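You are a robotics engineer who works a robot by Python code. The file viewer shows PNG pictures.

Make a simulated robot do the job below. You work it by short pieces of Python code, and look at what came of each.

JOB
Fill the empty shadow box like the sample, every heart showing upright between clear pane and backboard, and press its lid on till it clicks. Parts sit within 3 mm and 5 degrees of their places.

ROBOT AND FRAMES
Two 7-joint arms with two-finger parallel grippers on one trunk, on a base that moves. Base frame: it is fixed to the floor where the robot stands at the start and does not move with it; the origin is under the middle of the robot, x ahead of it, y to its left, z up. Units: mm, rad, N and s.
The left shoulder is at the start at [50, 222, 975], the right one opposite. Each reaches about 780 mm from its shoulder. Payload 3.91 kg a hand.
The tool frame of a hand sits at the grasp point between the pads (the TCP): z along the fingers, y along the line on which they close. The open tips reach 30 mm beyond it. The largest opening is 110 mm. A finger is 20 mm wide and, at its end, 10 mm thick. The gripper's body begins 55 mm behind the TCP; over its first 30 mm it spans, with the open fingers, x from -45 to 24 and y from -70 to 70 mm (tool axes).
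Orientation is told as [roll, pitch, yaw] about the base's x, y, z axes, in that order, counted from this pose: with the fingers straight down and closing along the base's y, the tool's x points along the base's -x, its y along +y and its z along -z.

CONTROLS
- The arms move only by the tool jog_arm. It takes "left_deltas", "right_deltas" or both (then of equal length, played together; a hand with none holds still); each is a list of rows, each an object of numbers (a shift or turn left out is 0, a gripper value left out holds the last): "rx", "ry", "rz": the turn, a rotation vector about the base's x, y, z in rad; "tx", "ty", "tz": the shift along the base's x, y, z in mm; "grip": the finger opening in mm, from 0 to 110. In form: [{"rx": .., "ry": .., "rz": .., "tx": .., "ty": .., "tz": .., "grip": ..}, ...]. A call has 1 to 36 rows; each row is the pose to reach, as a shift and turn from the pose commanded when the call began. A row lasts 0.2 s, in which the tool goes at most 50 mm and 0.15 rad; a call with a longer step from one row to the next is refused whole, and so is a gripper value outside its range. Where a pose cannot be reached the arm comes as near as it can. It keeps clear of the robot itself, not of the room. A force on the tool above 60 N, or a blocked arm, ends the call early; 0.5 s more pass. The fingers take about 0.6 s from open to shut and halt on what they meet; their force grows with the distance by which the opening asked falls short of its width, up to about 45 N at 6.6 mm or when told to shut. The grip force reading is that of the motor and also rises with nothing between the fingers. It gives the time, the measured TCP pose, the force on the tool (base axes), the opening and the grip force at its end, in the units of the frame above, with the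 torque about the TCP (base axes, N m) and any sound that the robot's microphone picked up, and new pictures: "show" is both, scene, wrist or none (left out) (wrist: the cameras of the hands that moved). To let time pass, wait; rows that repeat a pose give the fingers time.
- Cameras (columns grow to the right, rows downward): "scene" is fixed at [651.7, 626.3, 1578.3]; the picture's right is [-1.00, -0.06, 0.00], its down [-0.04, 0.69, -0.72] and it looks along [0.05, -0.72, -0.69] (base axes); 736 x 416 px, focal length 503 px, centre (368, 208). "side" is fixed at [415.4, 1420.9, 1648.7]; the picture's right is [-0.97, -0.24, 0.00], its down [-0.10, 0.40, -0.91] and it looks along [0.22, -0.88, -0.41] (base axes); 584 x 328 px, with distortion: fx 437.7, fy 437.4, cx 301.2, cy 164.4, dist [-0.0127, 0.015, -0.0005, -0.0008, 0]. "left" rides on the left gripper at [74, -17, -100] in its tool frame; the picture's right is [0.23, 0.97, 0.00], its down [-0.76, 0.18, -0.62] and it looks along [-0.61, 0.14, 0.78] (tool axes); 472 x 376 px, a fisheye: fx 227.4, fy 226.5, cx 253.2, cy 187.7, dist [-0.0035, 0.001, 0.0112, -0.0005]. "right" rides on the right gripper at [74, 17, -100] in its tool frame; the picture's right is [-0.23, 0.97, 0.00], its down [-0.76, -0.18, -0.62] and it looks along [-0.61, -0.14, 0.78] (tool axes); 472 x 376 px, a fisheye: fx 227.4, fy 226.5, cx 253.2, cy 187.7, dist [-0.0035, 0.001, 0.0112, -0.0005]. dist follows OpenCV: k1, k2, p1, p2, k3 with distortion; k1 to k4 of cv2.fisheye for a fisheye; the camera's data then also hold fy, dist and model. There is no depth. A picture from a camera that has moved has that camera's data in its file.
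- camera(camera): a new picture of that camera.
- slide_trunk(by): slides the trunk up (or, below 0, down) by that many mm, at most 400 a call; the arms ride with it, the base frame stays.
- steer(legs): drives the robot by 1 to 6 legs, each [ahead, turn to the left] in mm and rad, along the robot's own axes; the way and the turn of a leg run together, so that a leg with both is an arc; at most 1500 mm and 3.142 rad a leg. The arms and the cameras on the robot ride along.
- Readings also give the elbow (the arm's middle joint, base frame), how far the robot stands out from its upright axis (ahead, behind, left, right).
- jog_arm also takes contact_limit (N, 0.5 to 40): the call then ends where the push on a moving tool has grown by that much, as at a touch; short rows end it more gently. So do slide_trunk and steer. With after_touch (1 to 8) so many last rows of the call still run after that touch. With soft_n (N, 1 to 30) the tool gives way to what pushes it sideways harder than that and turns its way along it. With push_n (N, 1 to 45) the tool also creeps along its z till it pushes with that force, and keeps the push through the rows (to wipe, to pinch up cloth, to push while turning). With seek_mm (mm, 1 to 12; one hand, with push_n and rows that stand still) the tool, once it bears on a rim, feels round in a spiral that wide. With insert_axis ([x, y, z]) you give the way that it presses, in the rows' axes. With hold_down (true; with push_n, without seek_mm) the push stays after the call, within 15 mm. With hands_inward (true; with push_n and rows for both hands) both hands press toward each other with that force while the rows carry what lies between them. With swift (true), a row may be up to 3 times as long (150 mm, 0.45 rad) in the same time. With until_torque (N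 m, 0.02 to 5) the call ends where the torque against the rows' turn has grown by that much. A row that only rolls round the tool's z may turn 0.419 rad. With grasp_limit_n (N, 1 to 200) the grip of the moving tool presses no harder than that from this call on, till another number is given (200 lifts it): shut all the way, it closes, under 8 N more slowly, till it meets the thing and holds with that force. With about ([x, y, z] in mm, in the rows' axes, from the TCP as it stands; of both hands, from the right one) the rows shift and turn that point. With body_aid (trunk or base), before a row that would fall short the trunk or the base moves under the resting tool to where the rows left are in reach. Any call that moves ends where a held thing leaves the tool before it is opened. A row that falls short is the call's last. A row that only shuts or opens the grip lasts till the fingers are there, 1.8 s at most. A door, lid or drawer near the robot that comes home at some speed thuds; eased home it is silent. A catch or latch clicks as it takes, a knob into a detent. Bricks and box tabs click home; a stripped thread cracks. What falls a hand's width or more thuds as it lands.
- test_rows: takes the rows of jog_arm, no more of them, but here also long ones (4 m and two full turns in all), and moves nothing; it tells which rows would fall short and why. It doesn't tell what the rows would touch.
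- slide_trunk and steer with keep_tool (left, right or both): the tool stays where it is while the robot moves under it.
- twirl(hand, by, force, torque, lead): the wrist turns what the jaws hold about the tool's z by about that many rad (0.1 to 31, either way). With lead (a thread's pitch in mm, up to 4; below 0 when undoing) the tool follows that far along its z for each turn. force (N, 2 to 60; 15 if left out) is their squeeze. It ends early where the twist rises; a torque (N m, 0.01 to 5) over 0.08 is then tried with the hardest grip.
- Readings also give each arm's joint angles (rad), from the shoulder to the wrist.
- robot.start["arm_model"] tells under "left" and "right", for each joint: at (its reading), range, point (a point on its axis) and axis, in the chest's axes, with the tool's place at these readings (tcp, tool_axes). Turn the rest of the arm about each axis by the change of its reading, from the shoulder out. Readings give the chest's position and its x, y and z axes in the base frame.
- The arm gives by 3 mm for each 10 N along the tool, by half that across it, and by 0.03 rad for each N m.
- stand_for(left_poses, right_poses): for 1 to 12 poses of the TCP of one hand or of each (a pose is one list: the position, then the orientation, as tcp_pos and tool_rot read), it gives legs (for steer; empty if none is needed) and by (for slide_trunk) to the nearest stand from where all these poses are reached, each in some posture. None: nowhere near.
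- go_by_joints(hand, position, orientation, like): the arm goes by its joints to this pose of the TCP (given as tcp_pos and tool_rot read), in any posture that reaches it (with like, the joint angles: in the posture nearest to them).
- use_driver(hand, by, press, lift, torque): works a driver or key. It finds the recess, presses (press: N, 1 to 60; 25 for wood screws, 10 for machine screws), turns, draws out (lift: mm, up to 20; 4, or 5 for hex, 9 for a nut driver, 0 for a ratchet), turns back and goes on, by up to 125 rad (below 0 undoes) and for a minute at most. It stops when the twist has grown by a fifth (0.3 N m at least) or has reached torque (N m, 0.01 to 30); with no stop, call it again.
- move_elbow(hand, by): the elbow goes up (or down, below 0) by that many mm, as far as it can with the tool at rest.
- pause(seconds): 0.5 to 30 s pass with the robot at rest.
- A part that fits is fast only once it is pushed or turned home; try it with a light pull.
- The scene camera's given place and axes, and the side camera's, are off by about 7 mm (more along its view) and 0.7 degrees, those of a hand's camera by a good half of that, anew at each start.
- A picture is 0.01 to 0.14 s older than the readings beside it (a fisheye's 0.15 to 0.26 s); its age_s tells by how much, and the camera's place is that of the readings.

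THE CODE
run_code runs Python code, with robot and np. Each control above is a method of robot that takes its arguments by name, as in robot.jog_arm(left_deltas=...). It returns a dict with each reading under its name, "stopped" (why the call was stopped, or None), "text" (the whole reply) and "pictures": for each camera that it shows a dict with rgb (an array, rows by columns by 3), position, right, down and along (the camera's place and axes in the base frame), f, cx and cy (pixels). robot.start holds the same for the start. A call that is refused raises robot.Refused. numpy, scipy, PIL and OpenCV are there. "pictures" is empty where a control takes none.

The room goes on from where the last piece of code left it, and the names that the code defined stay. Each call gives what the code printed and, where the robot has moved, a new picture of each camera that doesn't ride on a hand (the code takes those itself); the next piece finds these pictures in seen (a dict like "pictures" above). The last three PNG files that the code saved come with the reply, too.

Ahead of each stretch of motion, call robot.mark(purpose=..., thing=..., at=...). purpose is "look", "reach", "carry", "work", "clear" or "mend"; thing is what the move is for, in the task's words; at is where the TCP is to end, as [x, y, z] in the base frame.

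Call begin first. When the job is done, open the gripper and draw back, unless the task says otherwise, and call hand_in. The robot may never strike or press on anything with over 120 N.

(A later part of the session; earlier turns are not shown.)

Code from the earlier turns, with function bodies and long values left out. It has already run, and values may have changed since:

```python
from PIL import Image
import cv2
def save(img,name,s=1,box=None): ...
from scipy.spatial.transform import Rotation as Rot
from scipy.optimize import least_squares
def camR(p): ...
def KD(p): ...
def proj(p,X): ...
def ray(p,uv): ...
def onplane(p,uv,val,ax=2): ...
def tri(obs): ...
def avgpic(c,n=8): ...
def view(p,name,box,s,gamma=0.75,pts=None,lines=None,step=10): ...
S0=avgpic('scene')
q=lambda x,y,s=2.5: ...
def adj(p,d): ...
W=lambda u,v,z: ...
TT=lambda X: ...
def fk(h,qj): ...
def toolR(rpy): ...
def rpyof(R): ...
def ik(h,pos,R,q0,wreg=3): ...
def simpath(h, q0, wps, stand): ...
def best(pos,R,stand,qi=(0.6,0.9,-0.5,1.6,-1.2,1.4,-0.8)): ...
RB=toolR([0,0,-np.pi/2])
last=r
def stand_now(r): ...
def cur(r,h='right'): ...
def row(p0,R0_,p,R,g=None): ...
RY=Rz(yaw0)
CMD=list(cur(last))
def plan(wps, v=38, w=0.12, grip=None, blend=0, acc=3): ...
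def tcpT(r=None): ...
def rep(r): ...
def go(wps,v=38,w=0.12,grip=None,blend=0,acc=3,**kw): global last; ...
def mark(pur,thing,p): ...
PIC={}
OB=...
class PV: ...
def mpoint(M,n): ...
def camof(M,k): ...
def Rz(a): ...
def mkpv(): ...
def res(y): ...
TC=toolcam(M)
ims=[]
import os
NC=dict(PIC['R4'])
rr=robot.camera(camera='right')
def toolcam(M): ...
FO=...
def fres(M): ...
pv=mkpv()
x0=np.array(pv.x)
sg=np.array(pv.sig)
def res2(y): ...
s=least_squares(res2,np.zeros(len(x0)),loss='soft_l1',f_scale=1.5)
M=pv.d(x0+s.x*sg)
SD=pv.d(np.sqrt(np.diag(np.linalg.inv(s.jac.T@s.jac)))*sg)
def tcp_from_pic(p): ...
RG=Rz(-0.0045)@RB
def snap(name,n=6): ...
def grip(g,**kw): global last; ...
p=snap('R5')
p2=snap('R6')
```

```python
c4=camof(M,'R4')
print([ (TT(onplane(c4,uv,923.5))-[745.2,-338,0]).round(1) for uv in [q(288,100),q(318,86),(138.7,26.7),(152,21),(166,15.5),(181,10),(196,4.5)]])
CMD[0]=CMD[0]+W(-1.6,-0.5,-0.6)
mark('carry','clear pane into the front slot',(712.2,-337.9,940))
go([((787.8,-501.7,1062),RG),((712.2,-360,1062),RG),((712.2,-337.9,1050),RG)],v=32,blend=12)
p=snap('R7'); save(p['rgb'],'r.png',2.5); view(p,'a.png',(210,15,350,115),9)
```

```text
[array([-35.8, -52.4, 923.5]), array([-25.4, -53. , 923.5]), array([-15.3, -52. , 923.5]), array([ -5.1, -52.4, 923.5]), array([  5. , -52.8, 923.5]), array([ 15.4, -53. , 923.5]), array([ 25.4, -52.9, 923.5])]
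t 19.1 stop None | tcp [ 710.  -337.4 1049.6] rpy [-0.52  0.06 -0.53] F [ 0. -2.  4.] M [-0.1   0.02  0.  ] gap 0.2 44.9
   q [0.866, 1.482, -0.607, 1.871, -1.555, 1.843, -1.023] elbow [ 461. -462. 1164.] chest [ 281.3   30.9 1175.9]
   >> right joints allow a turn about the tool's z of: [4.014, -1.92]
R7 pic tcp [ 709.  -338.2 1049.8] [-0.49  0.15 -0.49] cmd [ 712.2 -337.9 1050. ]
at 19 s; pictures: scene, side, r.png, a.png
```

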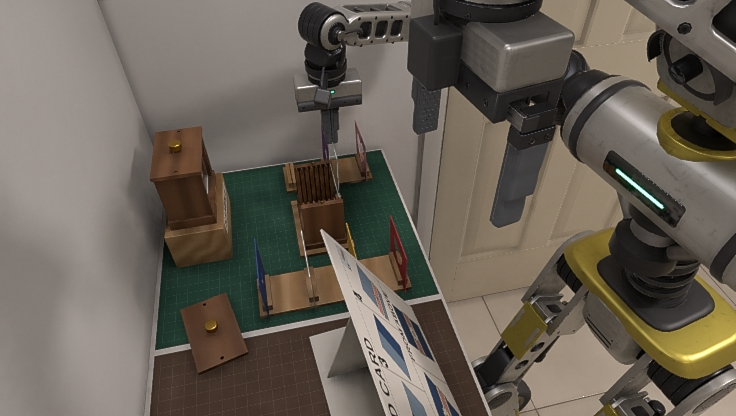

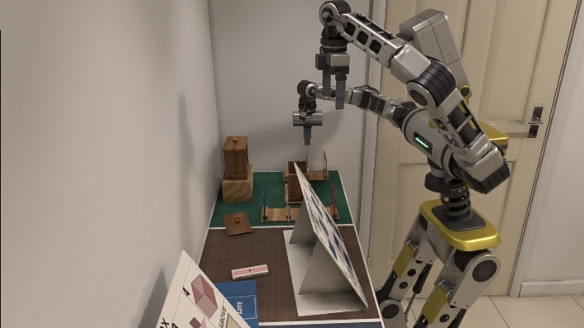

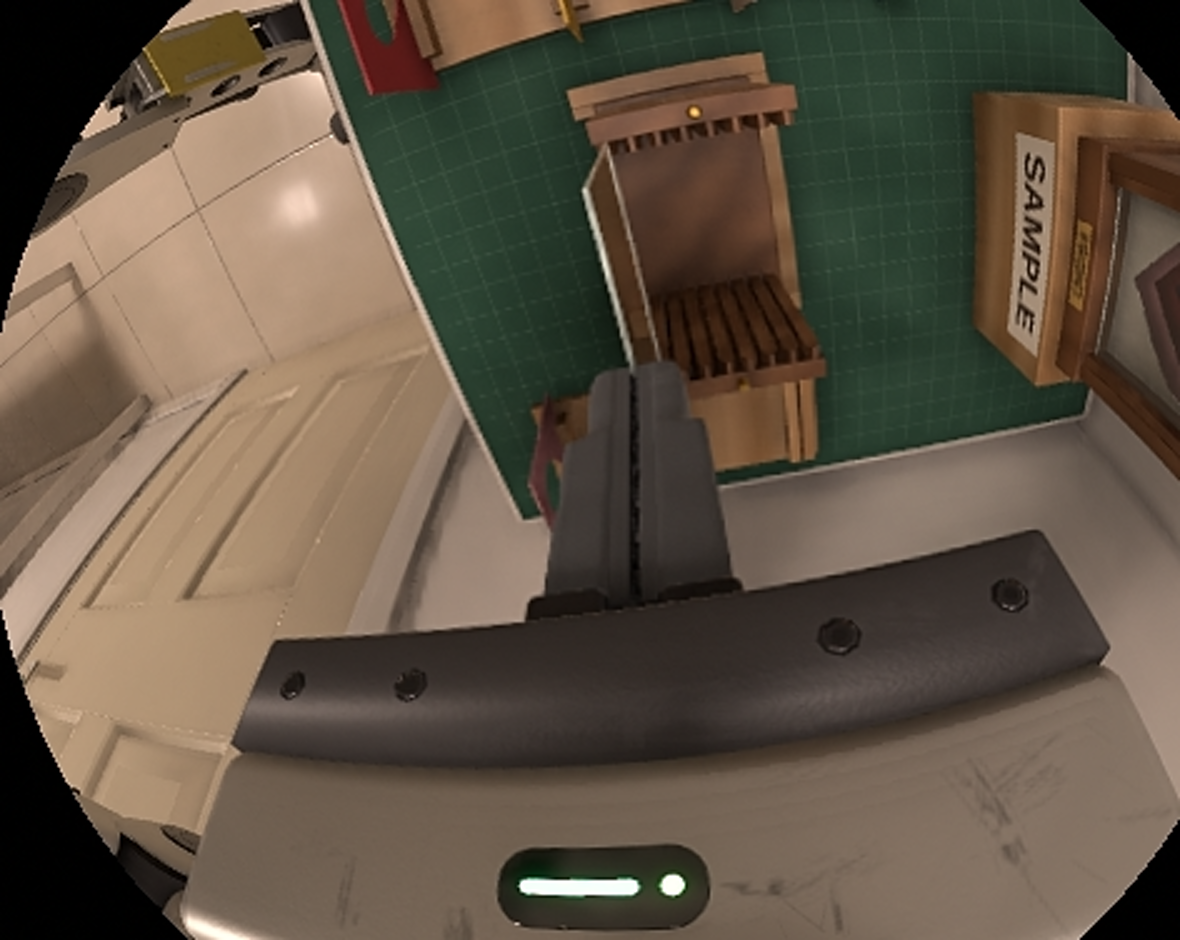

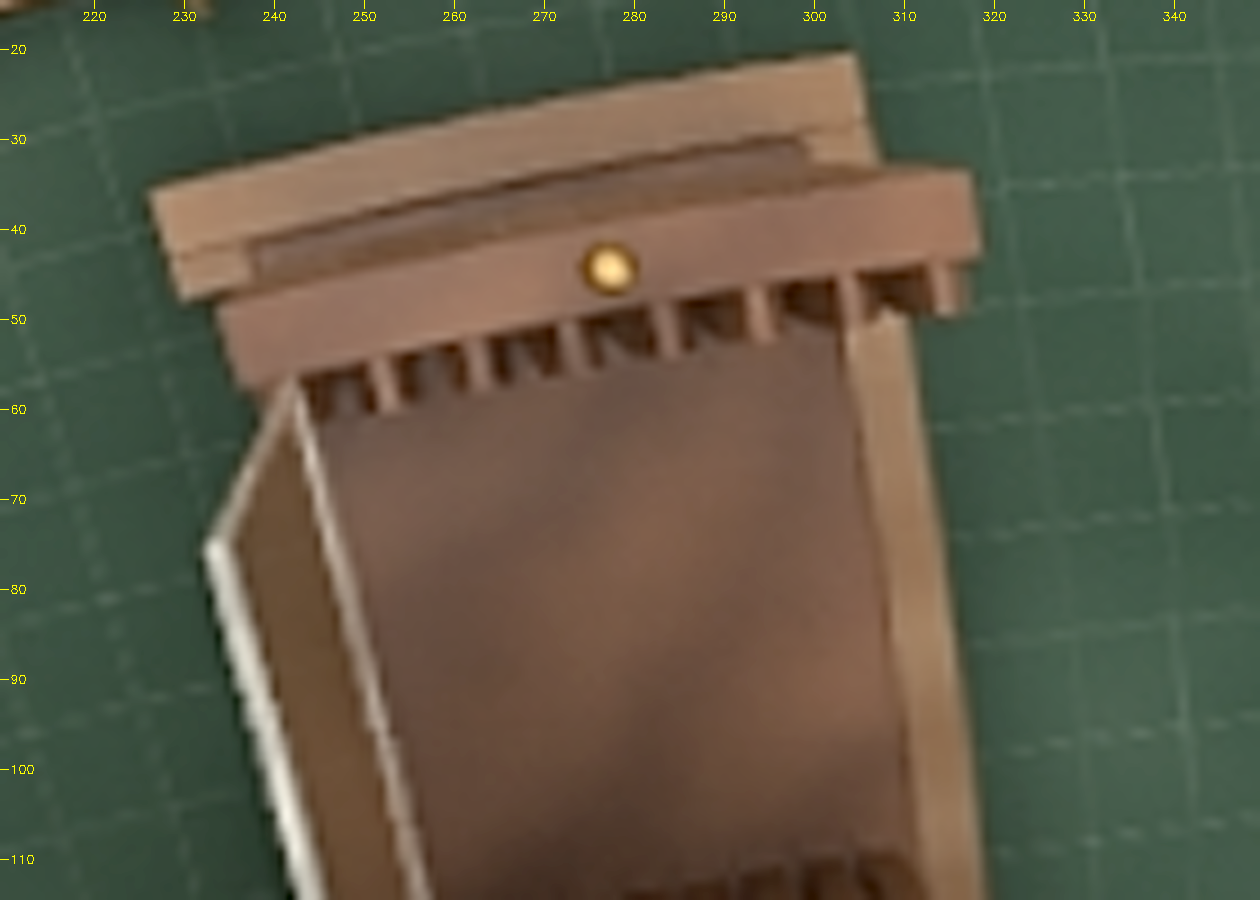

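```python
OB['R7']={'wLoF':(233.6,48.3),'wLiF':(236,58),'wLoB':(317.3,33.4),'wLiB':(318.6,43),'pinL':(277.3,44.3),'wRoB':q(826,376),'matFR':q(524,519),'matBR':q(1084,413),'redRT':q(369,94),'redRB':q(438,89),'yelRT':q(581,40)}
OB['R5']={'wRoF':(64,67),'pinR':(107,25),'jigFR':(138.5,66.3),'purpLT':(103.7,123),'purpLB':(160.7,83.5),'purpRT':(173,236.5),'purpRB':(197,171),'pinkLB':(100.7,110.5),'pinkRT':(110,243),'clearLT':(230,77),'clearLB':(243.3,57.3),'clearRT':(271,222.5)}
def fit_all():
    global pv,x0,sg,M,SD
    pv=mkpv(); pv.add('fing',[9.5,.5,29.3],[.7,.7,.8]); x0=np.array(pv.x); sg=np.array(pv.sig)
    s=least_squares(res2,np.zeros(len(x0)),loss='soft_l1',f_scale=1.5); M=pv.d(x0+s.x*sg); SD=pv.d(np.sqrt(np.diag(np.linalg.inv(s.jac.T@s.jac)))*sg)
    print(s.cost,toolcam(M)['position'])
    for n in M: print(n,M[n],SD[n])
    for k,o in OB.items():
        for n,uv in o.items():
            e=proj(camof(M,k),RY@mpoint(M,n))[0]-uv
            if np.abs(e).max()>1.1: print(k,n,e)
fit_all()
def BW(l): # box-local -> base
    u,v,z,yw=M['box']; return (np.atleast_2d(l)@Rz(yw).T+[u,v,z])@RY.T
def WB(X):
    u,v,z,yw=M['box']; return (np.asarray(X)@RY-[u,v,z])@Rz(yw)
def rect(c,z=0,ur=(-50,50),vr=(-75,75),s=8,F=None):
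    us=np.arange(ur[0],ur[1],1/s); vs=np.arange(vr[1],vr[0],-1/s); U,V=np.meshgrid(us,vs)
    uv=proj(c,(F or BW)(np.c_[U.ravel(),V.ravel(),np.full(U.size,z)])).astype(np.float32).reshape(*U.shape,2)
    a=cv2.remap(c['rgbf'],uv[...,0],uv[...,1],cv2.INTER_CUBIC)
    return a,(lambda u,v:(int(round((u-ur[0])*s)),int(round((vr[1]-v)*s))))
def rectview(c,name,extra=()):
    a,f=rect(c); a=(255*np.clip(a/220.,0,1)**.7).astype(np.uint8); hi_,ho,hd,pv_,pz=M['bdim']
    for sg_ in (-1,1):
        for u in (-hd,hd):
            for v in (hi_,ho): cv2.drawMarker(a,f(u,sg_*v),(0,255,255),cv2.MARKER_CROSS,14,1)
        for u in range(-35,36,10): cv2.drawMarker(a,f(u,sg_*hi_),(0,255,255),cv2.MARKER_CROSS,14,1)
    for e in extra: cv2.drawMarker(a,f(e[0],e[1]),(255,0,0),cv2.MARKER_CROSS,16,2)
    Image.fromarray(a).save(name)
TC=toolcam(M); c7=camof(M,'R7')
def toolpose(c):
    R=camR(c).T@camR(TC); return c['position']-R@TC['position'],R
t5=TT(toolpose(camof(M,'R5'))[0]); print('tcp at R5',t5)
zb=t5[2]-M['sheet'][2]; zt=zb-M['sheet'][1]
LB=onplane(TC,(242.3,56.5),zb); LT=onplane(TC,(233.3,74.5),zt); print(LB,LT,onplane(TC,(256.5,114),zb),onplane(TC,(244.3,114),zt))
t,R=toolpose(c7); print(TT(t))
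E=[WB(t+R@LB),WB(t+R@(LB-[109.5,0,0]))]; print(E)
rectview(c7,'a.png',E)
```

```text
150.24151364236485 [ 75.729  15.572 -99.303]
heR [-1.784 -1.497 -0.303 -0.001  0.002  0.001] [0.216 0.675 0.792 0.001 0.002 0.002]
heL [ 2.479  3.474  4.346 -0.001 -0.008  0.001] [1.638 1.992 2.048 0.003 0.004 0.003]
heS [-7.48   2.148 -2.902  0.004 -0.006 -0.003] [2.49  2.303 2.522 0.002 0.003 0.002]
nR0 [-0.249  0.489  0.271 -0.002 -0.001 -0.   ] [0.673 0.718 0.691 0.002 0.001 0.001]
nR1 [-0.133  0.446 -0.388 -0.001 -0.001  0.001] [0.624 0.667 0.667 0.001 0.001 0.001]
nR2 [ 0.041 -0.243 -1.014 -0.     0.001 -0.001] [0.463 0.464 0.58  0.001 0.001 0.001]
nR3 [ 0.516  0.016 -0.469  0.     0.001  0.001] [0.458 0.442 0.539 0.001 0.001 0.001]
nR4 [-1.667 -0.045  0.589  0.002  0.     0.   ] [0.657 0.481 0.492 0.002 0.001 0.001]
nL1 [ 0.052 -0.22   0.149  0.     0.001 -0.   ] [0.667 0.686 0.694 0.001 0.001 0.001]
nL0 [ 0.066  0.389  0.022 -0.    -0.001  0.   ] [0.665 0.722 0.686 0.001 0.002 0.001]
nR7 [ 0.363 -0.685 -0.08   0.001 -0.001  0.   ] [0.56  0.574 0.524 0.002 0.001 0.001]
nR5 [ 0.996  0.409  0.455 -0.001  0.    -0.001] [0.665 0.478 0.515 0.001 0.001 0.001]
sheet [109.055  97.969 812.067] [0.303 0.469 1.161]
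rackyaw [-0.004] [0.003]
clear [ 788.739 -499.999    0.001   -0.025] [0.885 0.664 0.003 0.004]
white [ 789.538 -174.937    0.002    0.02 ] [1.556 0.807 0.004 0.014]
pink [ 619.821 -499.838   -0.004    0.026] [0.956 0.713 0.004 0.007]
red [ 619.996 -175.175   -0.002    0.019] [0.911 0.765 0.004 0.006]
purp [ 704.345 -499.62    -0.002   -0.029] [0.815 0.659 0.003 0.004]
blue [ 873.368 -175.01     0.001    0.028] [1.464 0.861 0.004 0.012]
yel [ 704.267 -176.696    0.004    0.034] [1.234 0.854 0.005 0.011]
box [ 744.157 -337.292  924.351   -0.004] [0.619 0.555 0.983 0.002]
bdim [56.453 65.67  39.855 60.881  4.128] [0.2   0.201 0.143 0.226 0.306]
matFR [ 556.268 -564.986  801.671] [1.068 1.094 1.509]
matFL [ 557.953 -109.539  803.457] [1.152 1.027 1.644]
matBL [1071.53  -110.519  800.393] [1.756 1.758 2.727]
jigFR [ 687.756 -419.624  810.639] [0.874 0.73  1.397]
lidknob [ 972.206 -122.231  825.523] [1.455 1.537 2.473]
cardtop [ 769.074  -73.609 1066.928] [0.924 0.958 1.472]
matBR [1074.492 -566.207  800.503] [3.04  1.916 2.629]
holeR [ 987.326 -180.56   810.856] [1.254 1.074 1.367]
holeL [957.925 -63.256 809.996] [1.392 1.528 2.491]
fing [ 9.627  1.195 28.263] [0.201 0.224 1.01 ]
R0 redLB [-1.1   -0.317]
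R1 redLT [ 1.287 -0.058]
R2 clearLB [ 1.353 -0.266]
L0 matFR [-2.263  0.089]
R7 yelRT [-4.764 -5.501]
R5 pinR [ 1.633 -0.586]
tcp at R5 [ 786.924 -502.816  928.167]
[ 58.74    1.616 116.1  ] [58.374  1.261 18.132] [ -0.606   1.135 116.1  ] [35.634  1.296 18.132]
[ 709.529 -337.865 1049.514]
[array([-33.38,  56.91,   8.5 ]), array([-33.594, -52.585,   9.549])]
at 19 s; pictures: a.png
```

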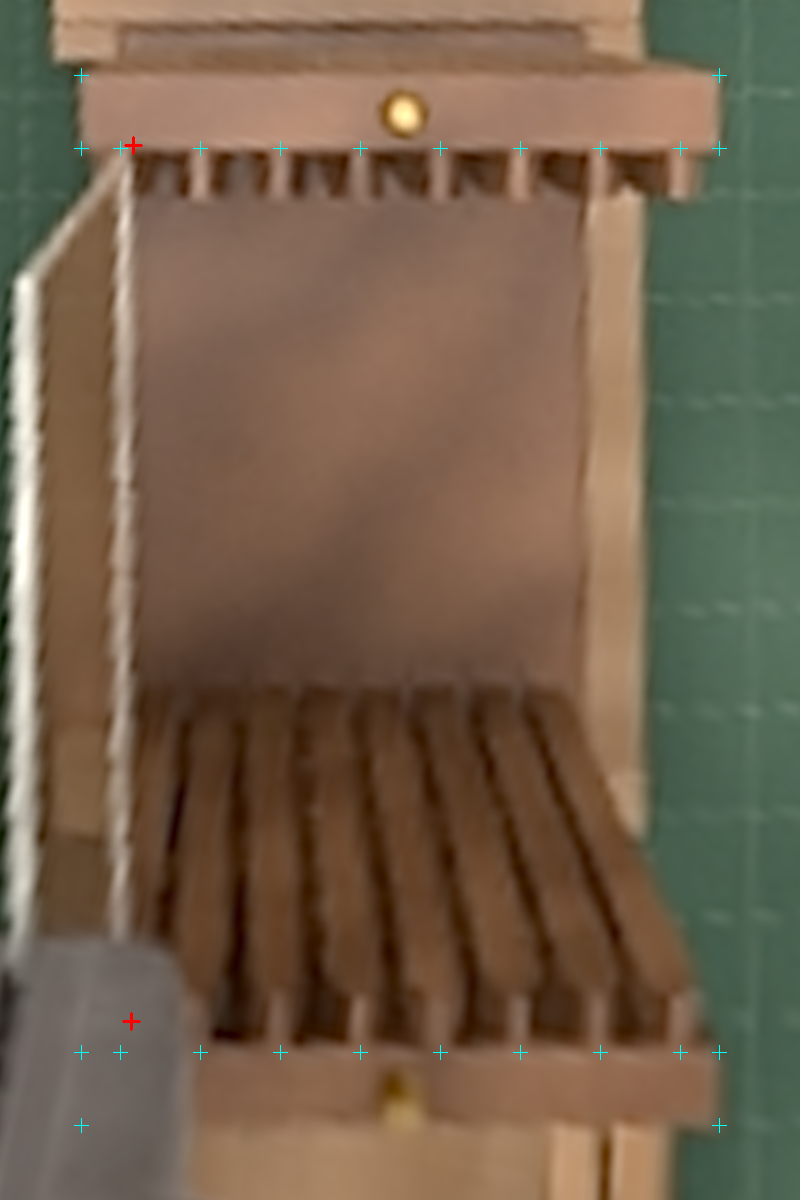

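```python
p=snap('R7b')
def side_by_side(ps,box,s,name,gamma=.7,**kw):
    ims=[]
    for p in ps: view(p,'t.png',box,s,gamma,**kw); ims.append(np.array(Image.open('t.png')))
    os.remove('t.png'); Image.fromarray(np.hstack(ims)).save(name)
side_by_side([PIC['R6'],PIC['R7b']],(215,45,290,180),9,'a.png')
S1=avgpic('scene'); D1=avgpic('side')
cS=camof(M,'S')
pts=[proj(cS,t+R@np.array([x,0,z]))[0] for x in (57.5,-52.5) for z in (18,116)]+[proj(cS,t+R@np.array([10,0,30]))[0]]
side_by_side([S0,S1],(305,100,360,220),10,'b.png',pts=pts)
print([proj(TC,[10,0,z])[0] for z in (18,22,26,30)])
print(last['text'])
```

```text
R7b pic tcp [ 709.  -338.2 1049.8] [-0.49  0.15 -0.49] cmd [ 712.2 -337.9 1050. ]
[array([252.838, 153.978]), array([252.844, 150.723]), array([252.85 , 147.627]), array([252.855, 144.681])]
time_s: 19.1
left_tcp_pos: [604.7, 320.5, 1356.5]
left_tool_rot: [-0.001, 0.0, 0.466]
left_ft_force: [0.2, -0.1, 0.2]
left_wrist_torque: [0.04, 0.0, 0.02]
left_finger_gap: 110.0
left_gripper_force: 0.1
left_joint angles: [2.492, 0.077, -1.815, 0.899, 2.414, -2.012, 0.902]
left_elbow: [368.0, 419.4, 1410.3]
right_tcp_pos: [776.6, -121.9, 1049.6]
right_tool_rot: [-0.001, -0.009, -1.292]
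right_ft_force: [0.6, -1.9, 4.0]
right_wrist_torque: [-0.1, -0.01, 0.0]
right_finger_gap: 0.2
right_gripper_force: 44.9
right_joint angles: [0.866, 1.482, -0.607, 1.871, -1.555, 1.843, -1.023]
right_elbow: [573.5, -312.3, 1163.8]
right joints allow a turn about the tool's z of: [4.014, -1.92]
trunk travel left (down, up): [-417.0, 65.0]
robot x, y, heading: [266.2, 107.2, 0.473]
stands out: [449.0, 293.0, 296.0, 577.0]
chest position: [260.9, 109.5, 1175.9]
chest axes: [[0.8932, 0.4497, 0.0003], [-0.4497, 0.8932, 0.0001], [-0.0002, -0.0002, 1.0]]
at 19 s; pictures: a.png, b.png
```

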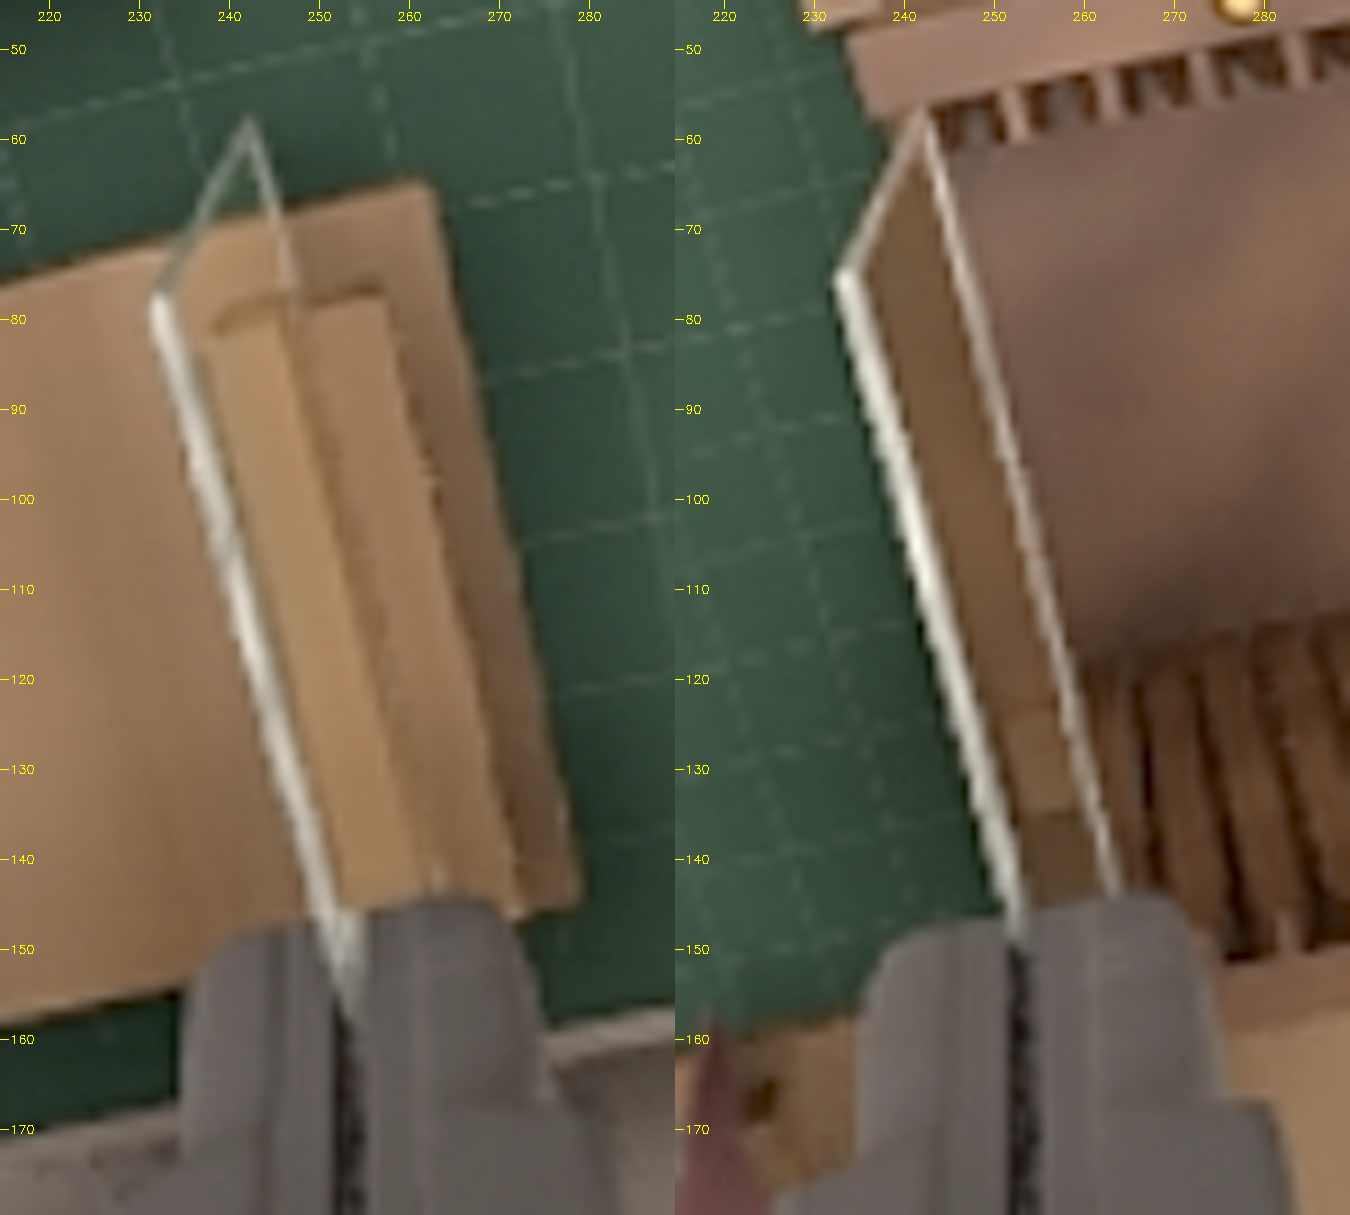

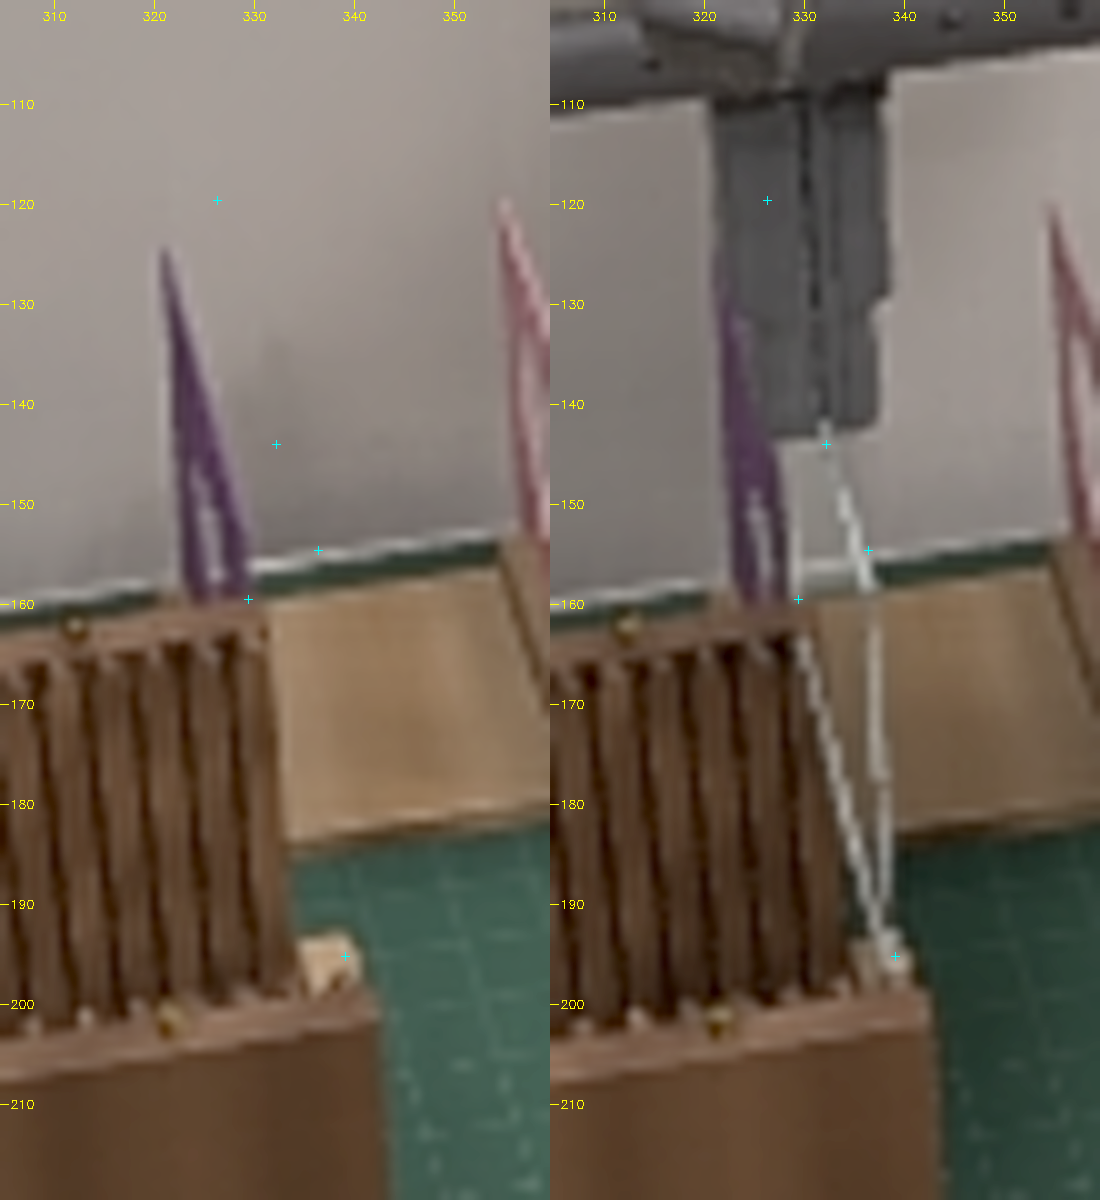

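```python
def rel(steps,**kw):
    # steps: (du,dv,dz[,ru,rv,rz in deg]) in table axes from the commanded pose
    global last
    rows=[]
    for s_ in steps:
        s_=list(s_)+[0]*(6-len(s_)); d=W(*s_[:3]); rv=W(*np.radians(s_[3:6]))
        rows.append(dict(tx=float(d[0]),ty=float(d[1]),tz=float(d[2]),rx=float(rv[0]),ry=float(rv[1]),rz=float(rv[2])))
    last=robot.jog_arm(right_deltas=rows,**kw); rep(last)
    if last['stopped']: CMD[:]=cur(last)
    else: CMD[:]=[CMD[0]+d,Rot.from_rotvec(rv).as_matrix()@CMD[1]]
mark('carry','clear pane into the front slot',(714,-339.5,950))
rel([(0.3,-1,2.5),(3.5,-1.8,2.5),(4,-1.8,1),(4,-1.8,-1.5),(4,-1.8,-3.5)])
p=snap('R8')
side_by_side([PIC['R7b'],p],(215,35,290,170),9,'a.png')
```

```text
t 20.4 stop None | tcp [ 715.  -341.4 1045.2] rpy [-0.17  0.29 -0.41] F [ 0.1  0.6 -1.1] M [ 0.   -0.03  0.04] gap 0.2 44.8
   q [0.864, 1.47, -0.609, 1.848, -1.567, 1.84, -1.04] elbow [ 465. -461. 1158.] chest [ 281.5   31.  1175.8]
   >> right joints allow a turn about the tool's z of: [4.014, -1.92]
R8 pic tcp [ 715.2 -340.7 1047.5] [-0.24  0.16 -0.35] cmd [ 716.2 -339.7 1046.5]
at 20 s; pictures: scene, side, a.png
```

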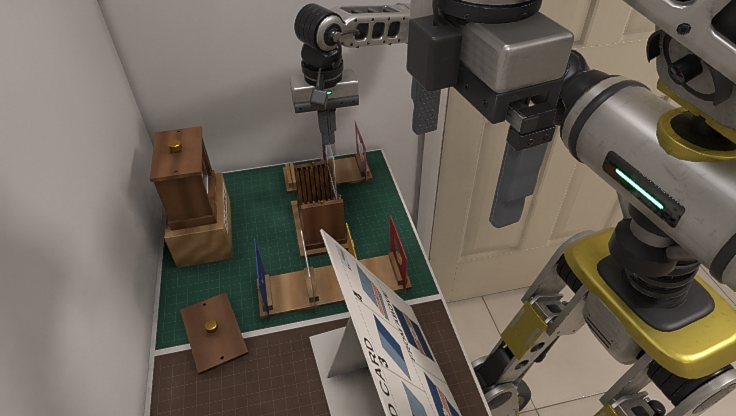

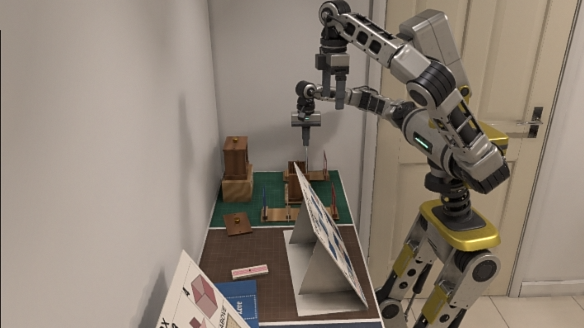

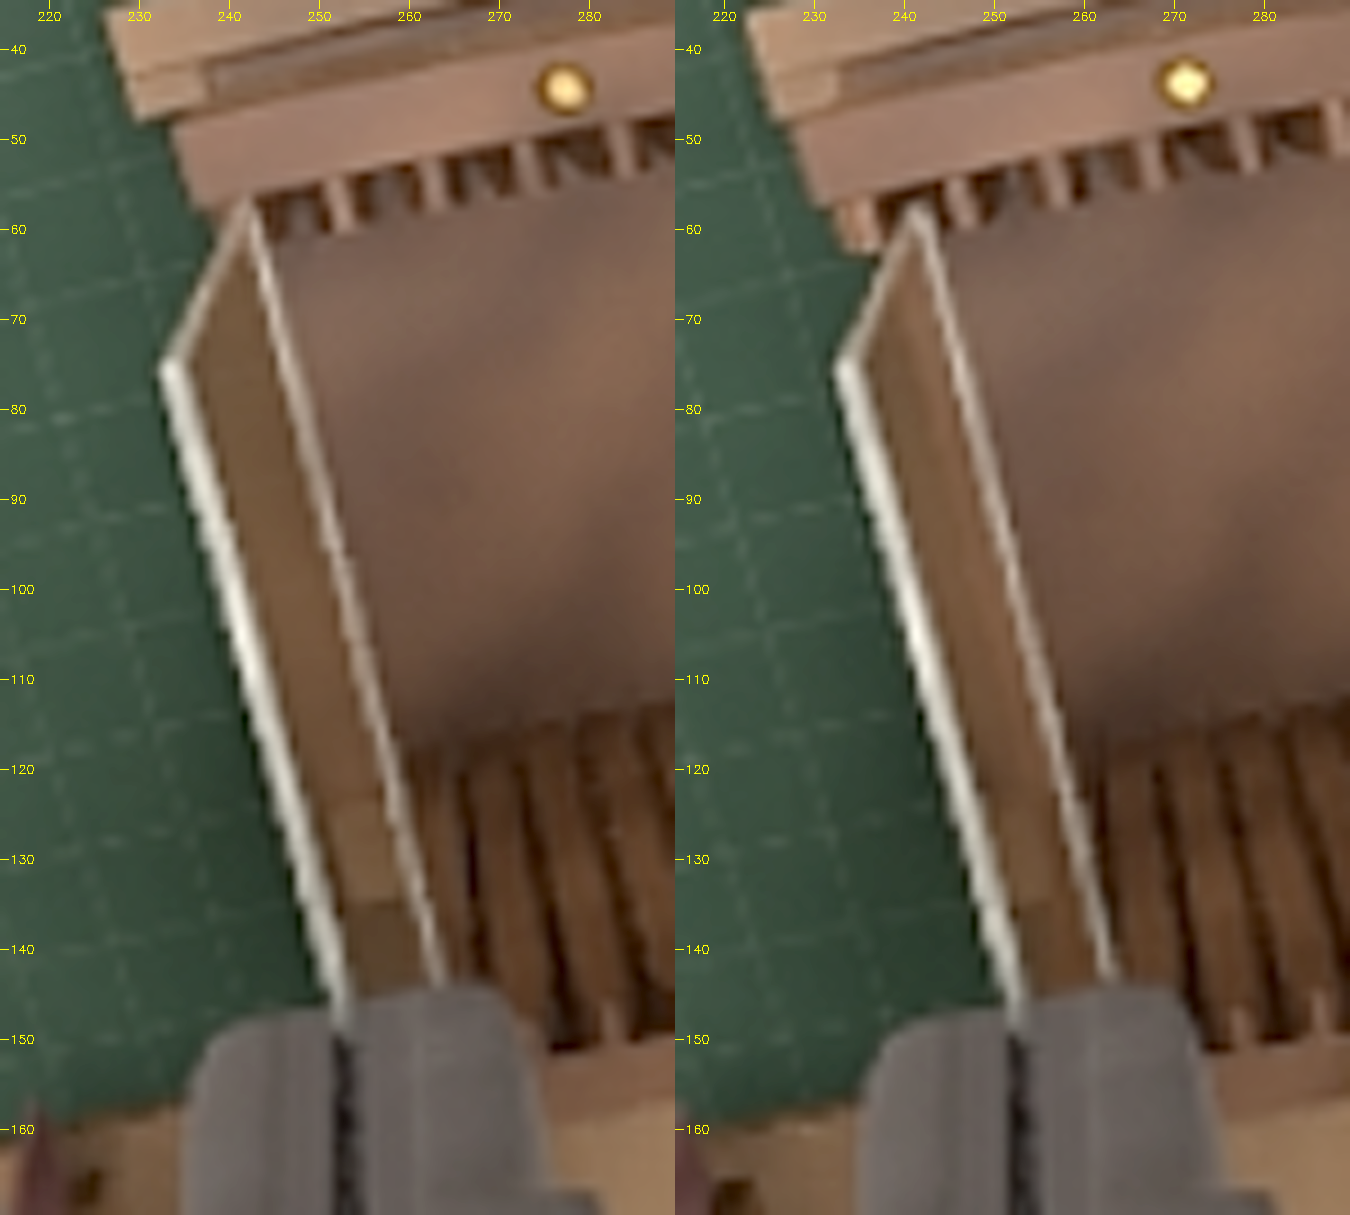

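```python
rel([(0,0.2,-z) for z in np.linspace(0,103,22)[1:]],contact_limit=4)
p=snap('R9'); save(p['rgb'],'r.png',2.5)
```

```text
t 25.3 stop stopped in row 21 (right hand): the force on the tool changed by as much as was asked; the commanded pose now lies on the row's line, as far along as the tool got | tcp [ 715.4 -338.2  949.8] rpy [-0.23  0.12 -0.3 ] F [0.2 0.6 0.6] M [-0.05  0.04  0.  ] gap 0.2 45.5
   q [0.665, 1.494, -0.74, 1.862, -1.651, 1.522, -1.044] elbow [ 457. -464. 1154.] chest [ 281.4   31.1 1175.8]
   >> right joints allow a turn about the tool's z of: [4.014, -1.92]
   >> stopped in row 21 (right hand): the force on the tool changed by as much as was asked; the commanded pose now lies on the row's line, as far along as the tool got
R9 pic tcp [ 716.  -338.5  949.4] [-0.09  0.05 -0.32] cmd [ 715.4 -338.2  949.8]
at 25 s; pictures: scene, side, r.png
```

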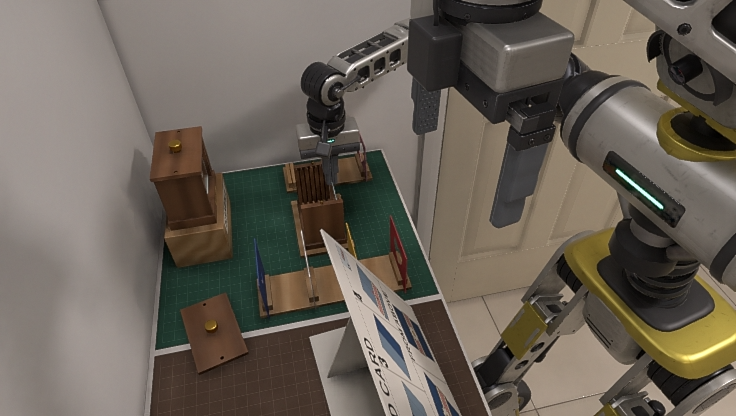

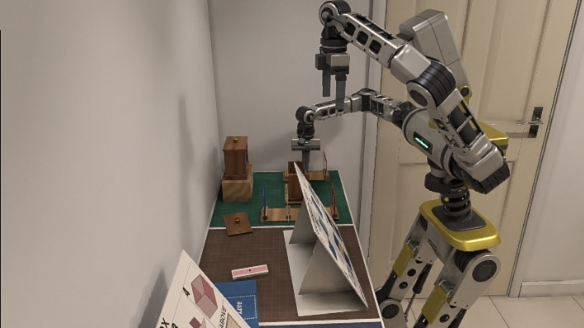

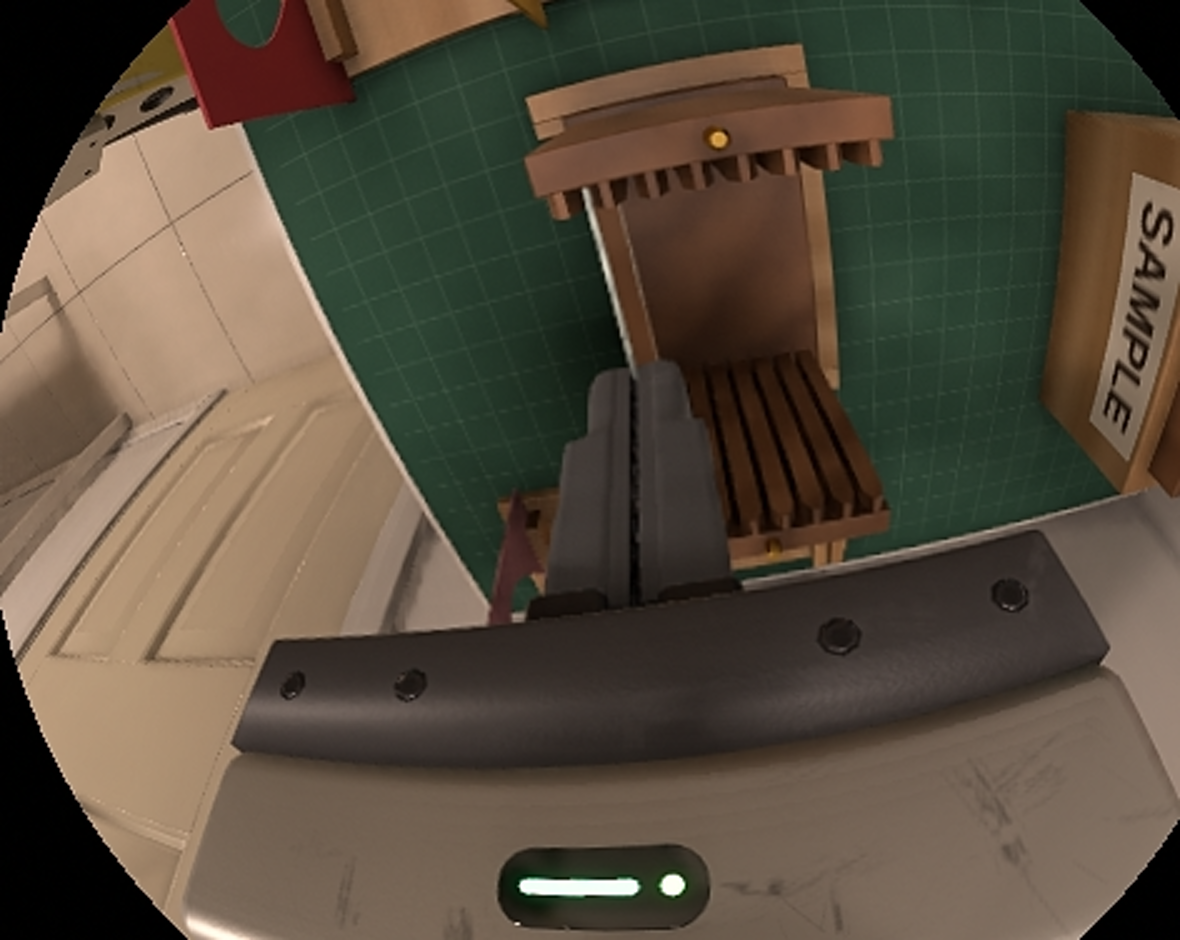

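```python
t3,R3_=toolpose(camof(M,'R3'))
for uv in [(379,110),(376,99),(366,114),(364,103)]:
    d=ray(cS,uv)@R3_; o=(cS['position']-t3)@R3_; print((o+d*(17-o[1])/d[1]).round())
CMD[:]=[W(715.5,-339.5,949.6),RY@Rot.from_rotvec(np.radians([-.18,.12,-.33])).as_matrix()@RB]
mark('clear','clear pane',(715,-339,975))
grip(24)
p=snap('R10')
mark('reach','white heart sheet',(789.6,-180,920))
go([((715.5,-339.5,978),RG),((789.6,-235,975),RG),((789.6,-180,960),RG)],v=32,blend=10)
p=snap('R11'); save(p['rgb'],'r.png',2.5)
c=camof(M,'R11')
view(p,'a.png',(110,30,390,240),5,pts=[proj(c,RY@mpoint(M,s_+k))[0] for s_ in ['white','yel','blue'] for k in ['LT','LB','RT','RB']])
view(PIC['R10'],'b.png',(190,20,370,240),5)
```

```text
[  98.   17. -115.]
[  81.   17. -132.]
[ 83.  17. -94.]
[  67.   17. -113.]
t 26.4 stop None | tcp [ 716.2 -339.6  948.4] rpy [-0.23  0.23 -0.3 ] F [ 0.4 -0.  -0.4] M [-0.02  0.01  0.02] gap 24.3 0.1
   q [0.665, 1.491, -0.738, 1.857, -1.653, 1.525, -1.045] elbow [ 458. -467. 1154.] chest [ 281.6   31.  1175.8]
   >> right_mean force: [-0.11, 0.14, -0.4]
   >> right joints allow a turn about the tool's z of: [4.014, -1.92]
R10 pic tcp [ 715.3 -338.3  949.5] [-0.23  0.1  -0.4 ] cmd [ 715.5 -339.5  949.6]
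t 28.7 stop None | tcp [ 789.3 -180.7  957.7] rpy [-0.   -0.29 -0.41] F [ 0.2 -0.9 -0.5] M [ 0.02  0.02 -0.01] gap 24.3 0.0
   q [1.007, 0.908, -0.881, 1.693, -1.89, 1.822, -0.759] elbow [ 581. -367. 1082.] chest [ 281.5   30.9 1175.8]
   >> right joints allow a turn about the tool's z of: [3.84, -2.269]
R11 pic tcp [ 788.4 -180.3  959.4] [ 0.13 -0.3  -0.35] cmd [ 789.6 -180.   960. ]
at 29 s; pictures: scene, side, r.png, a.png, b.png
```

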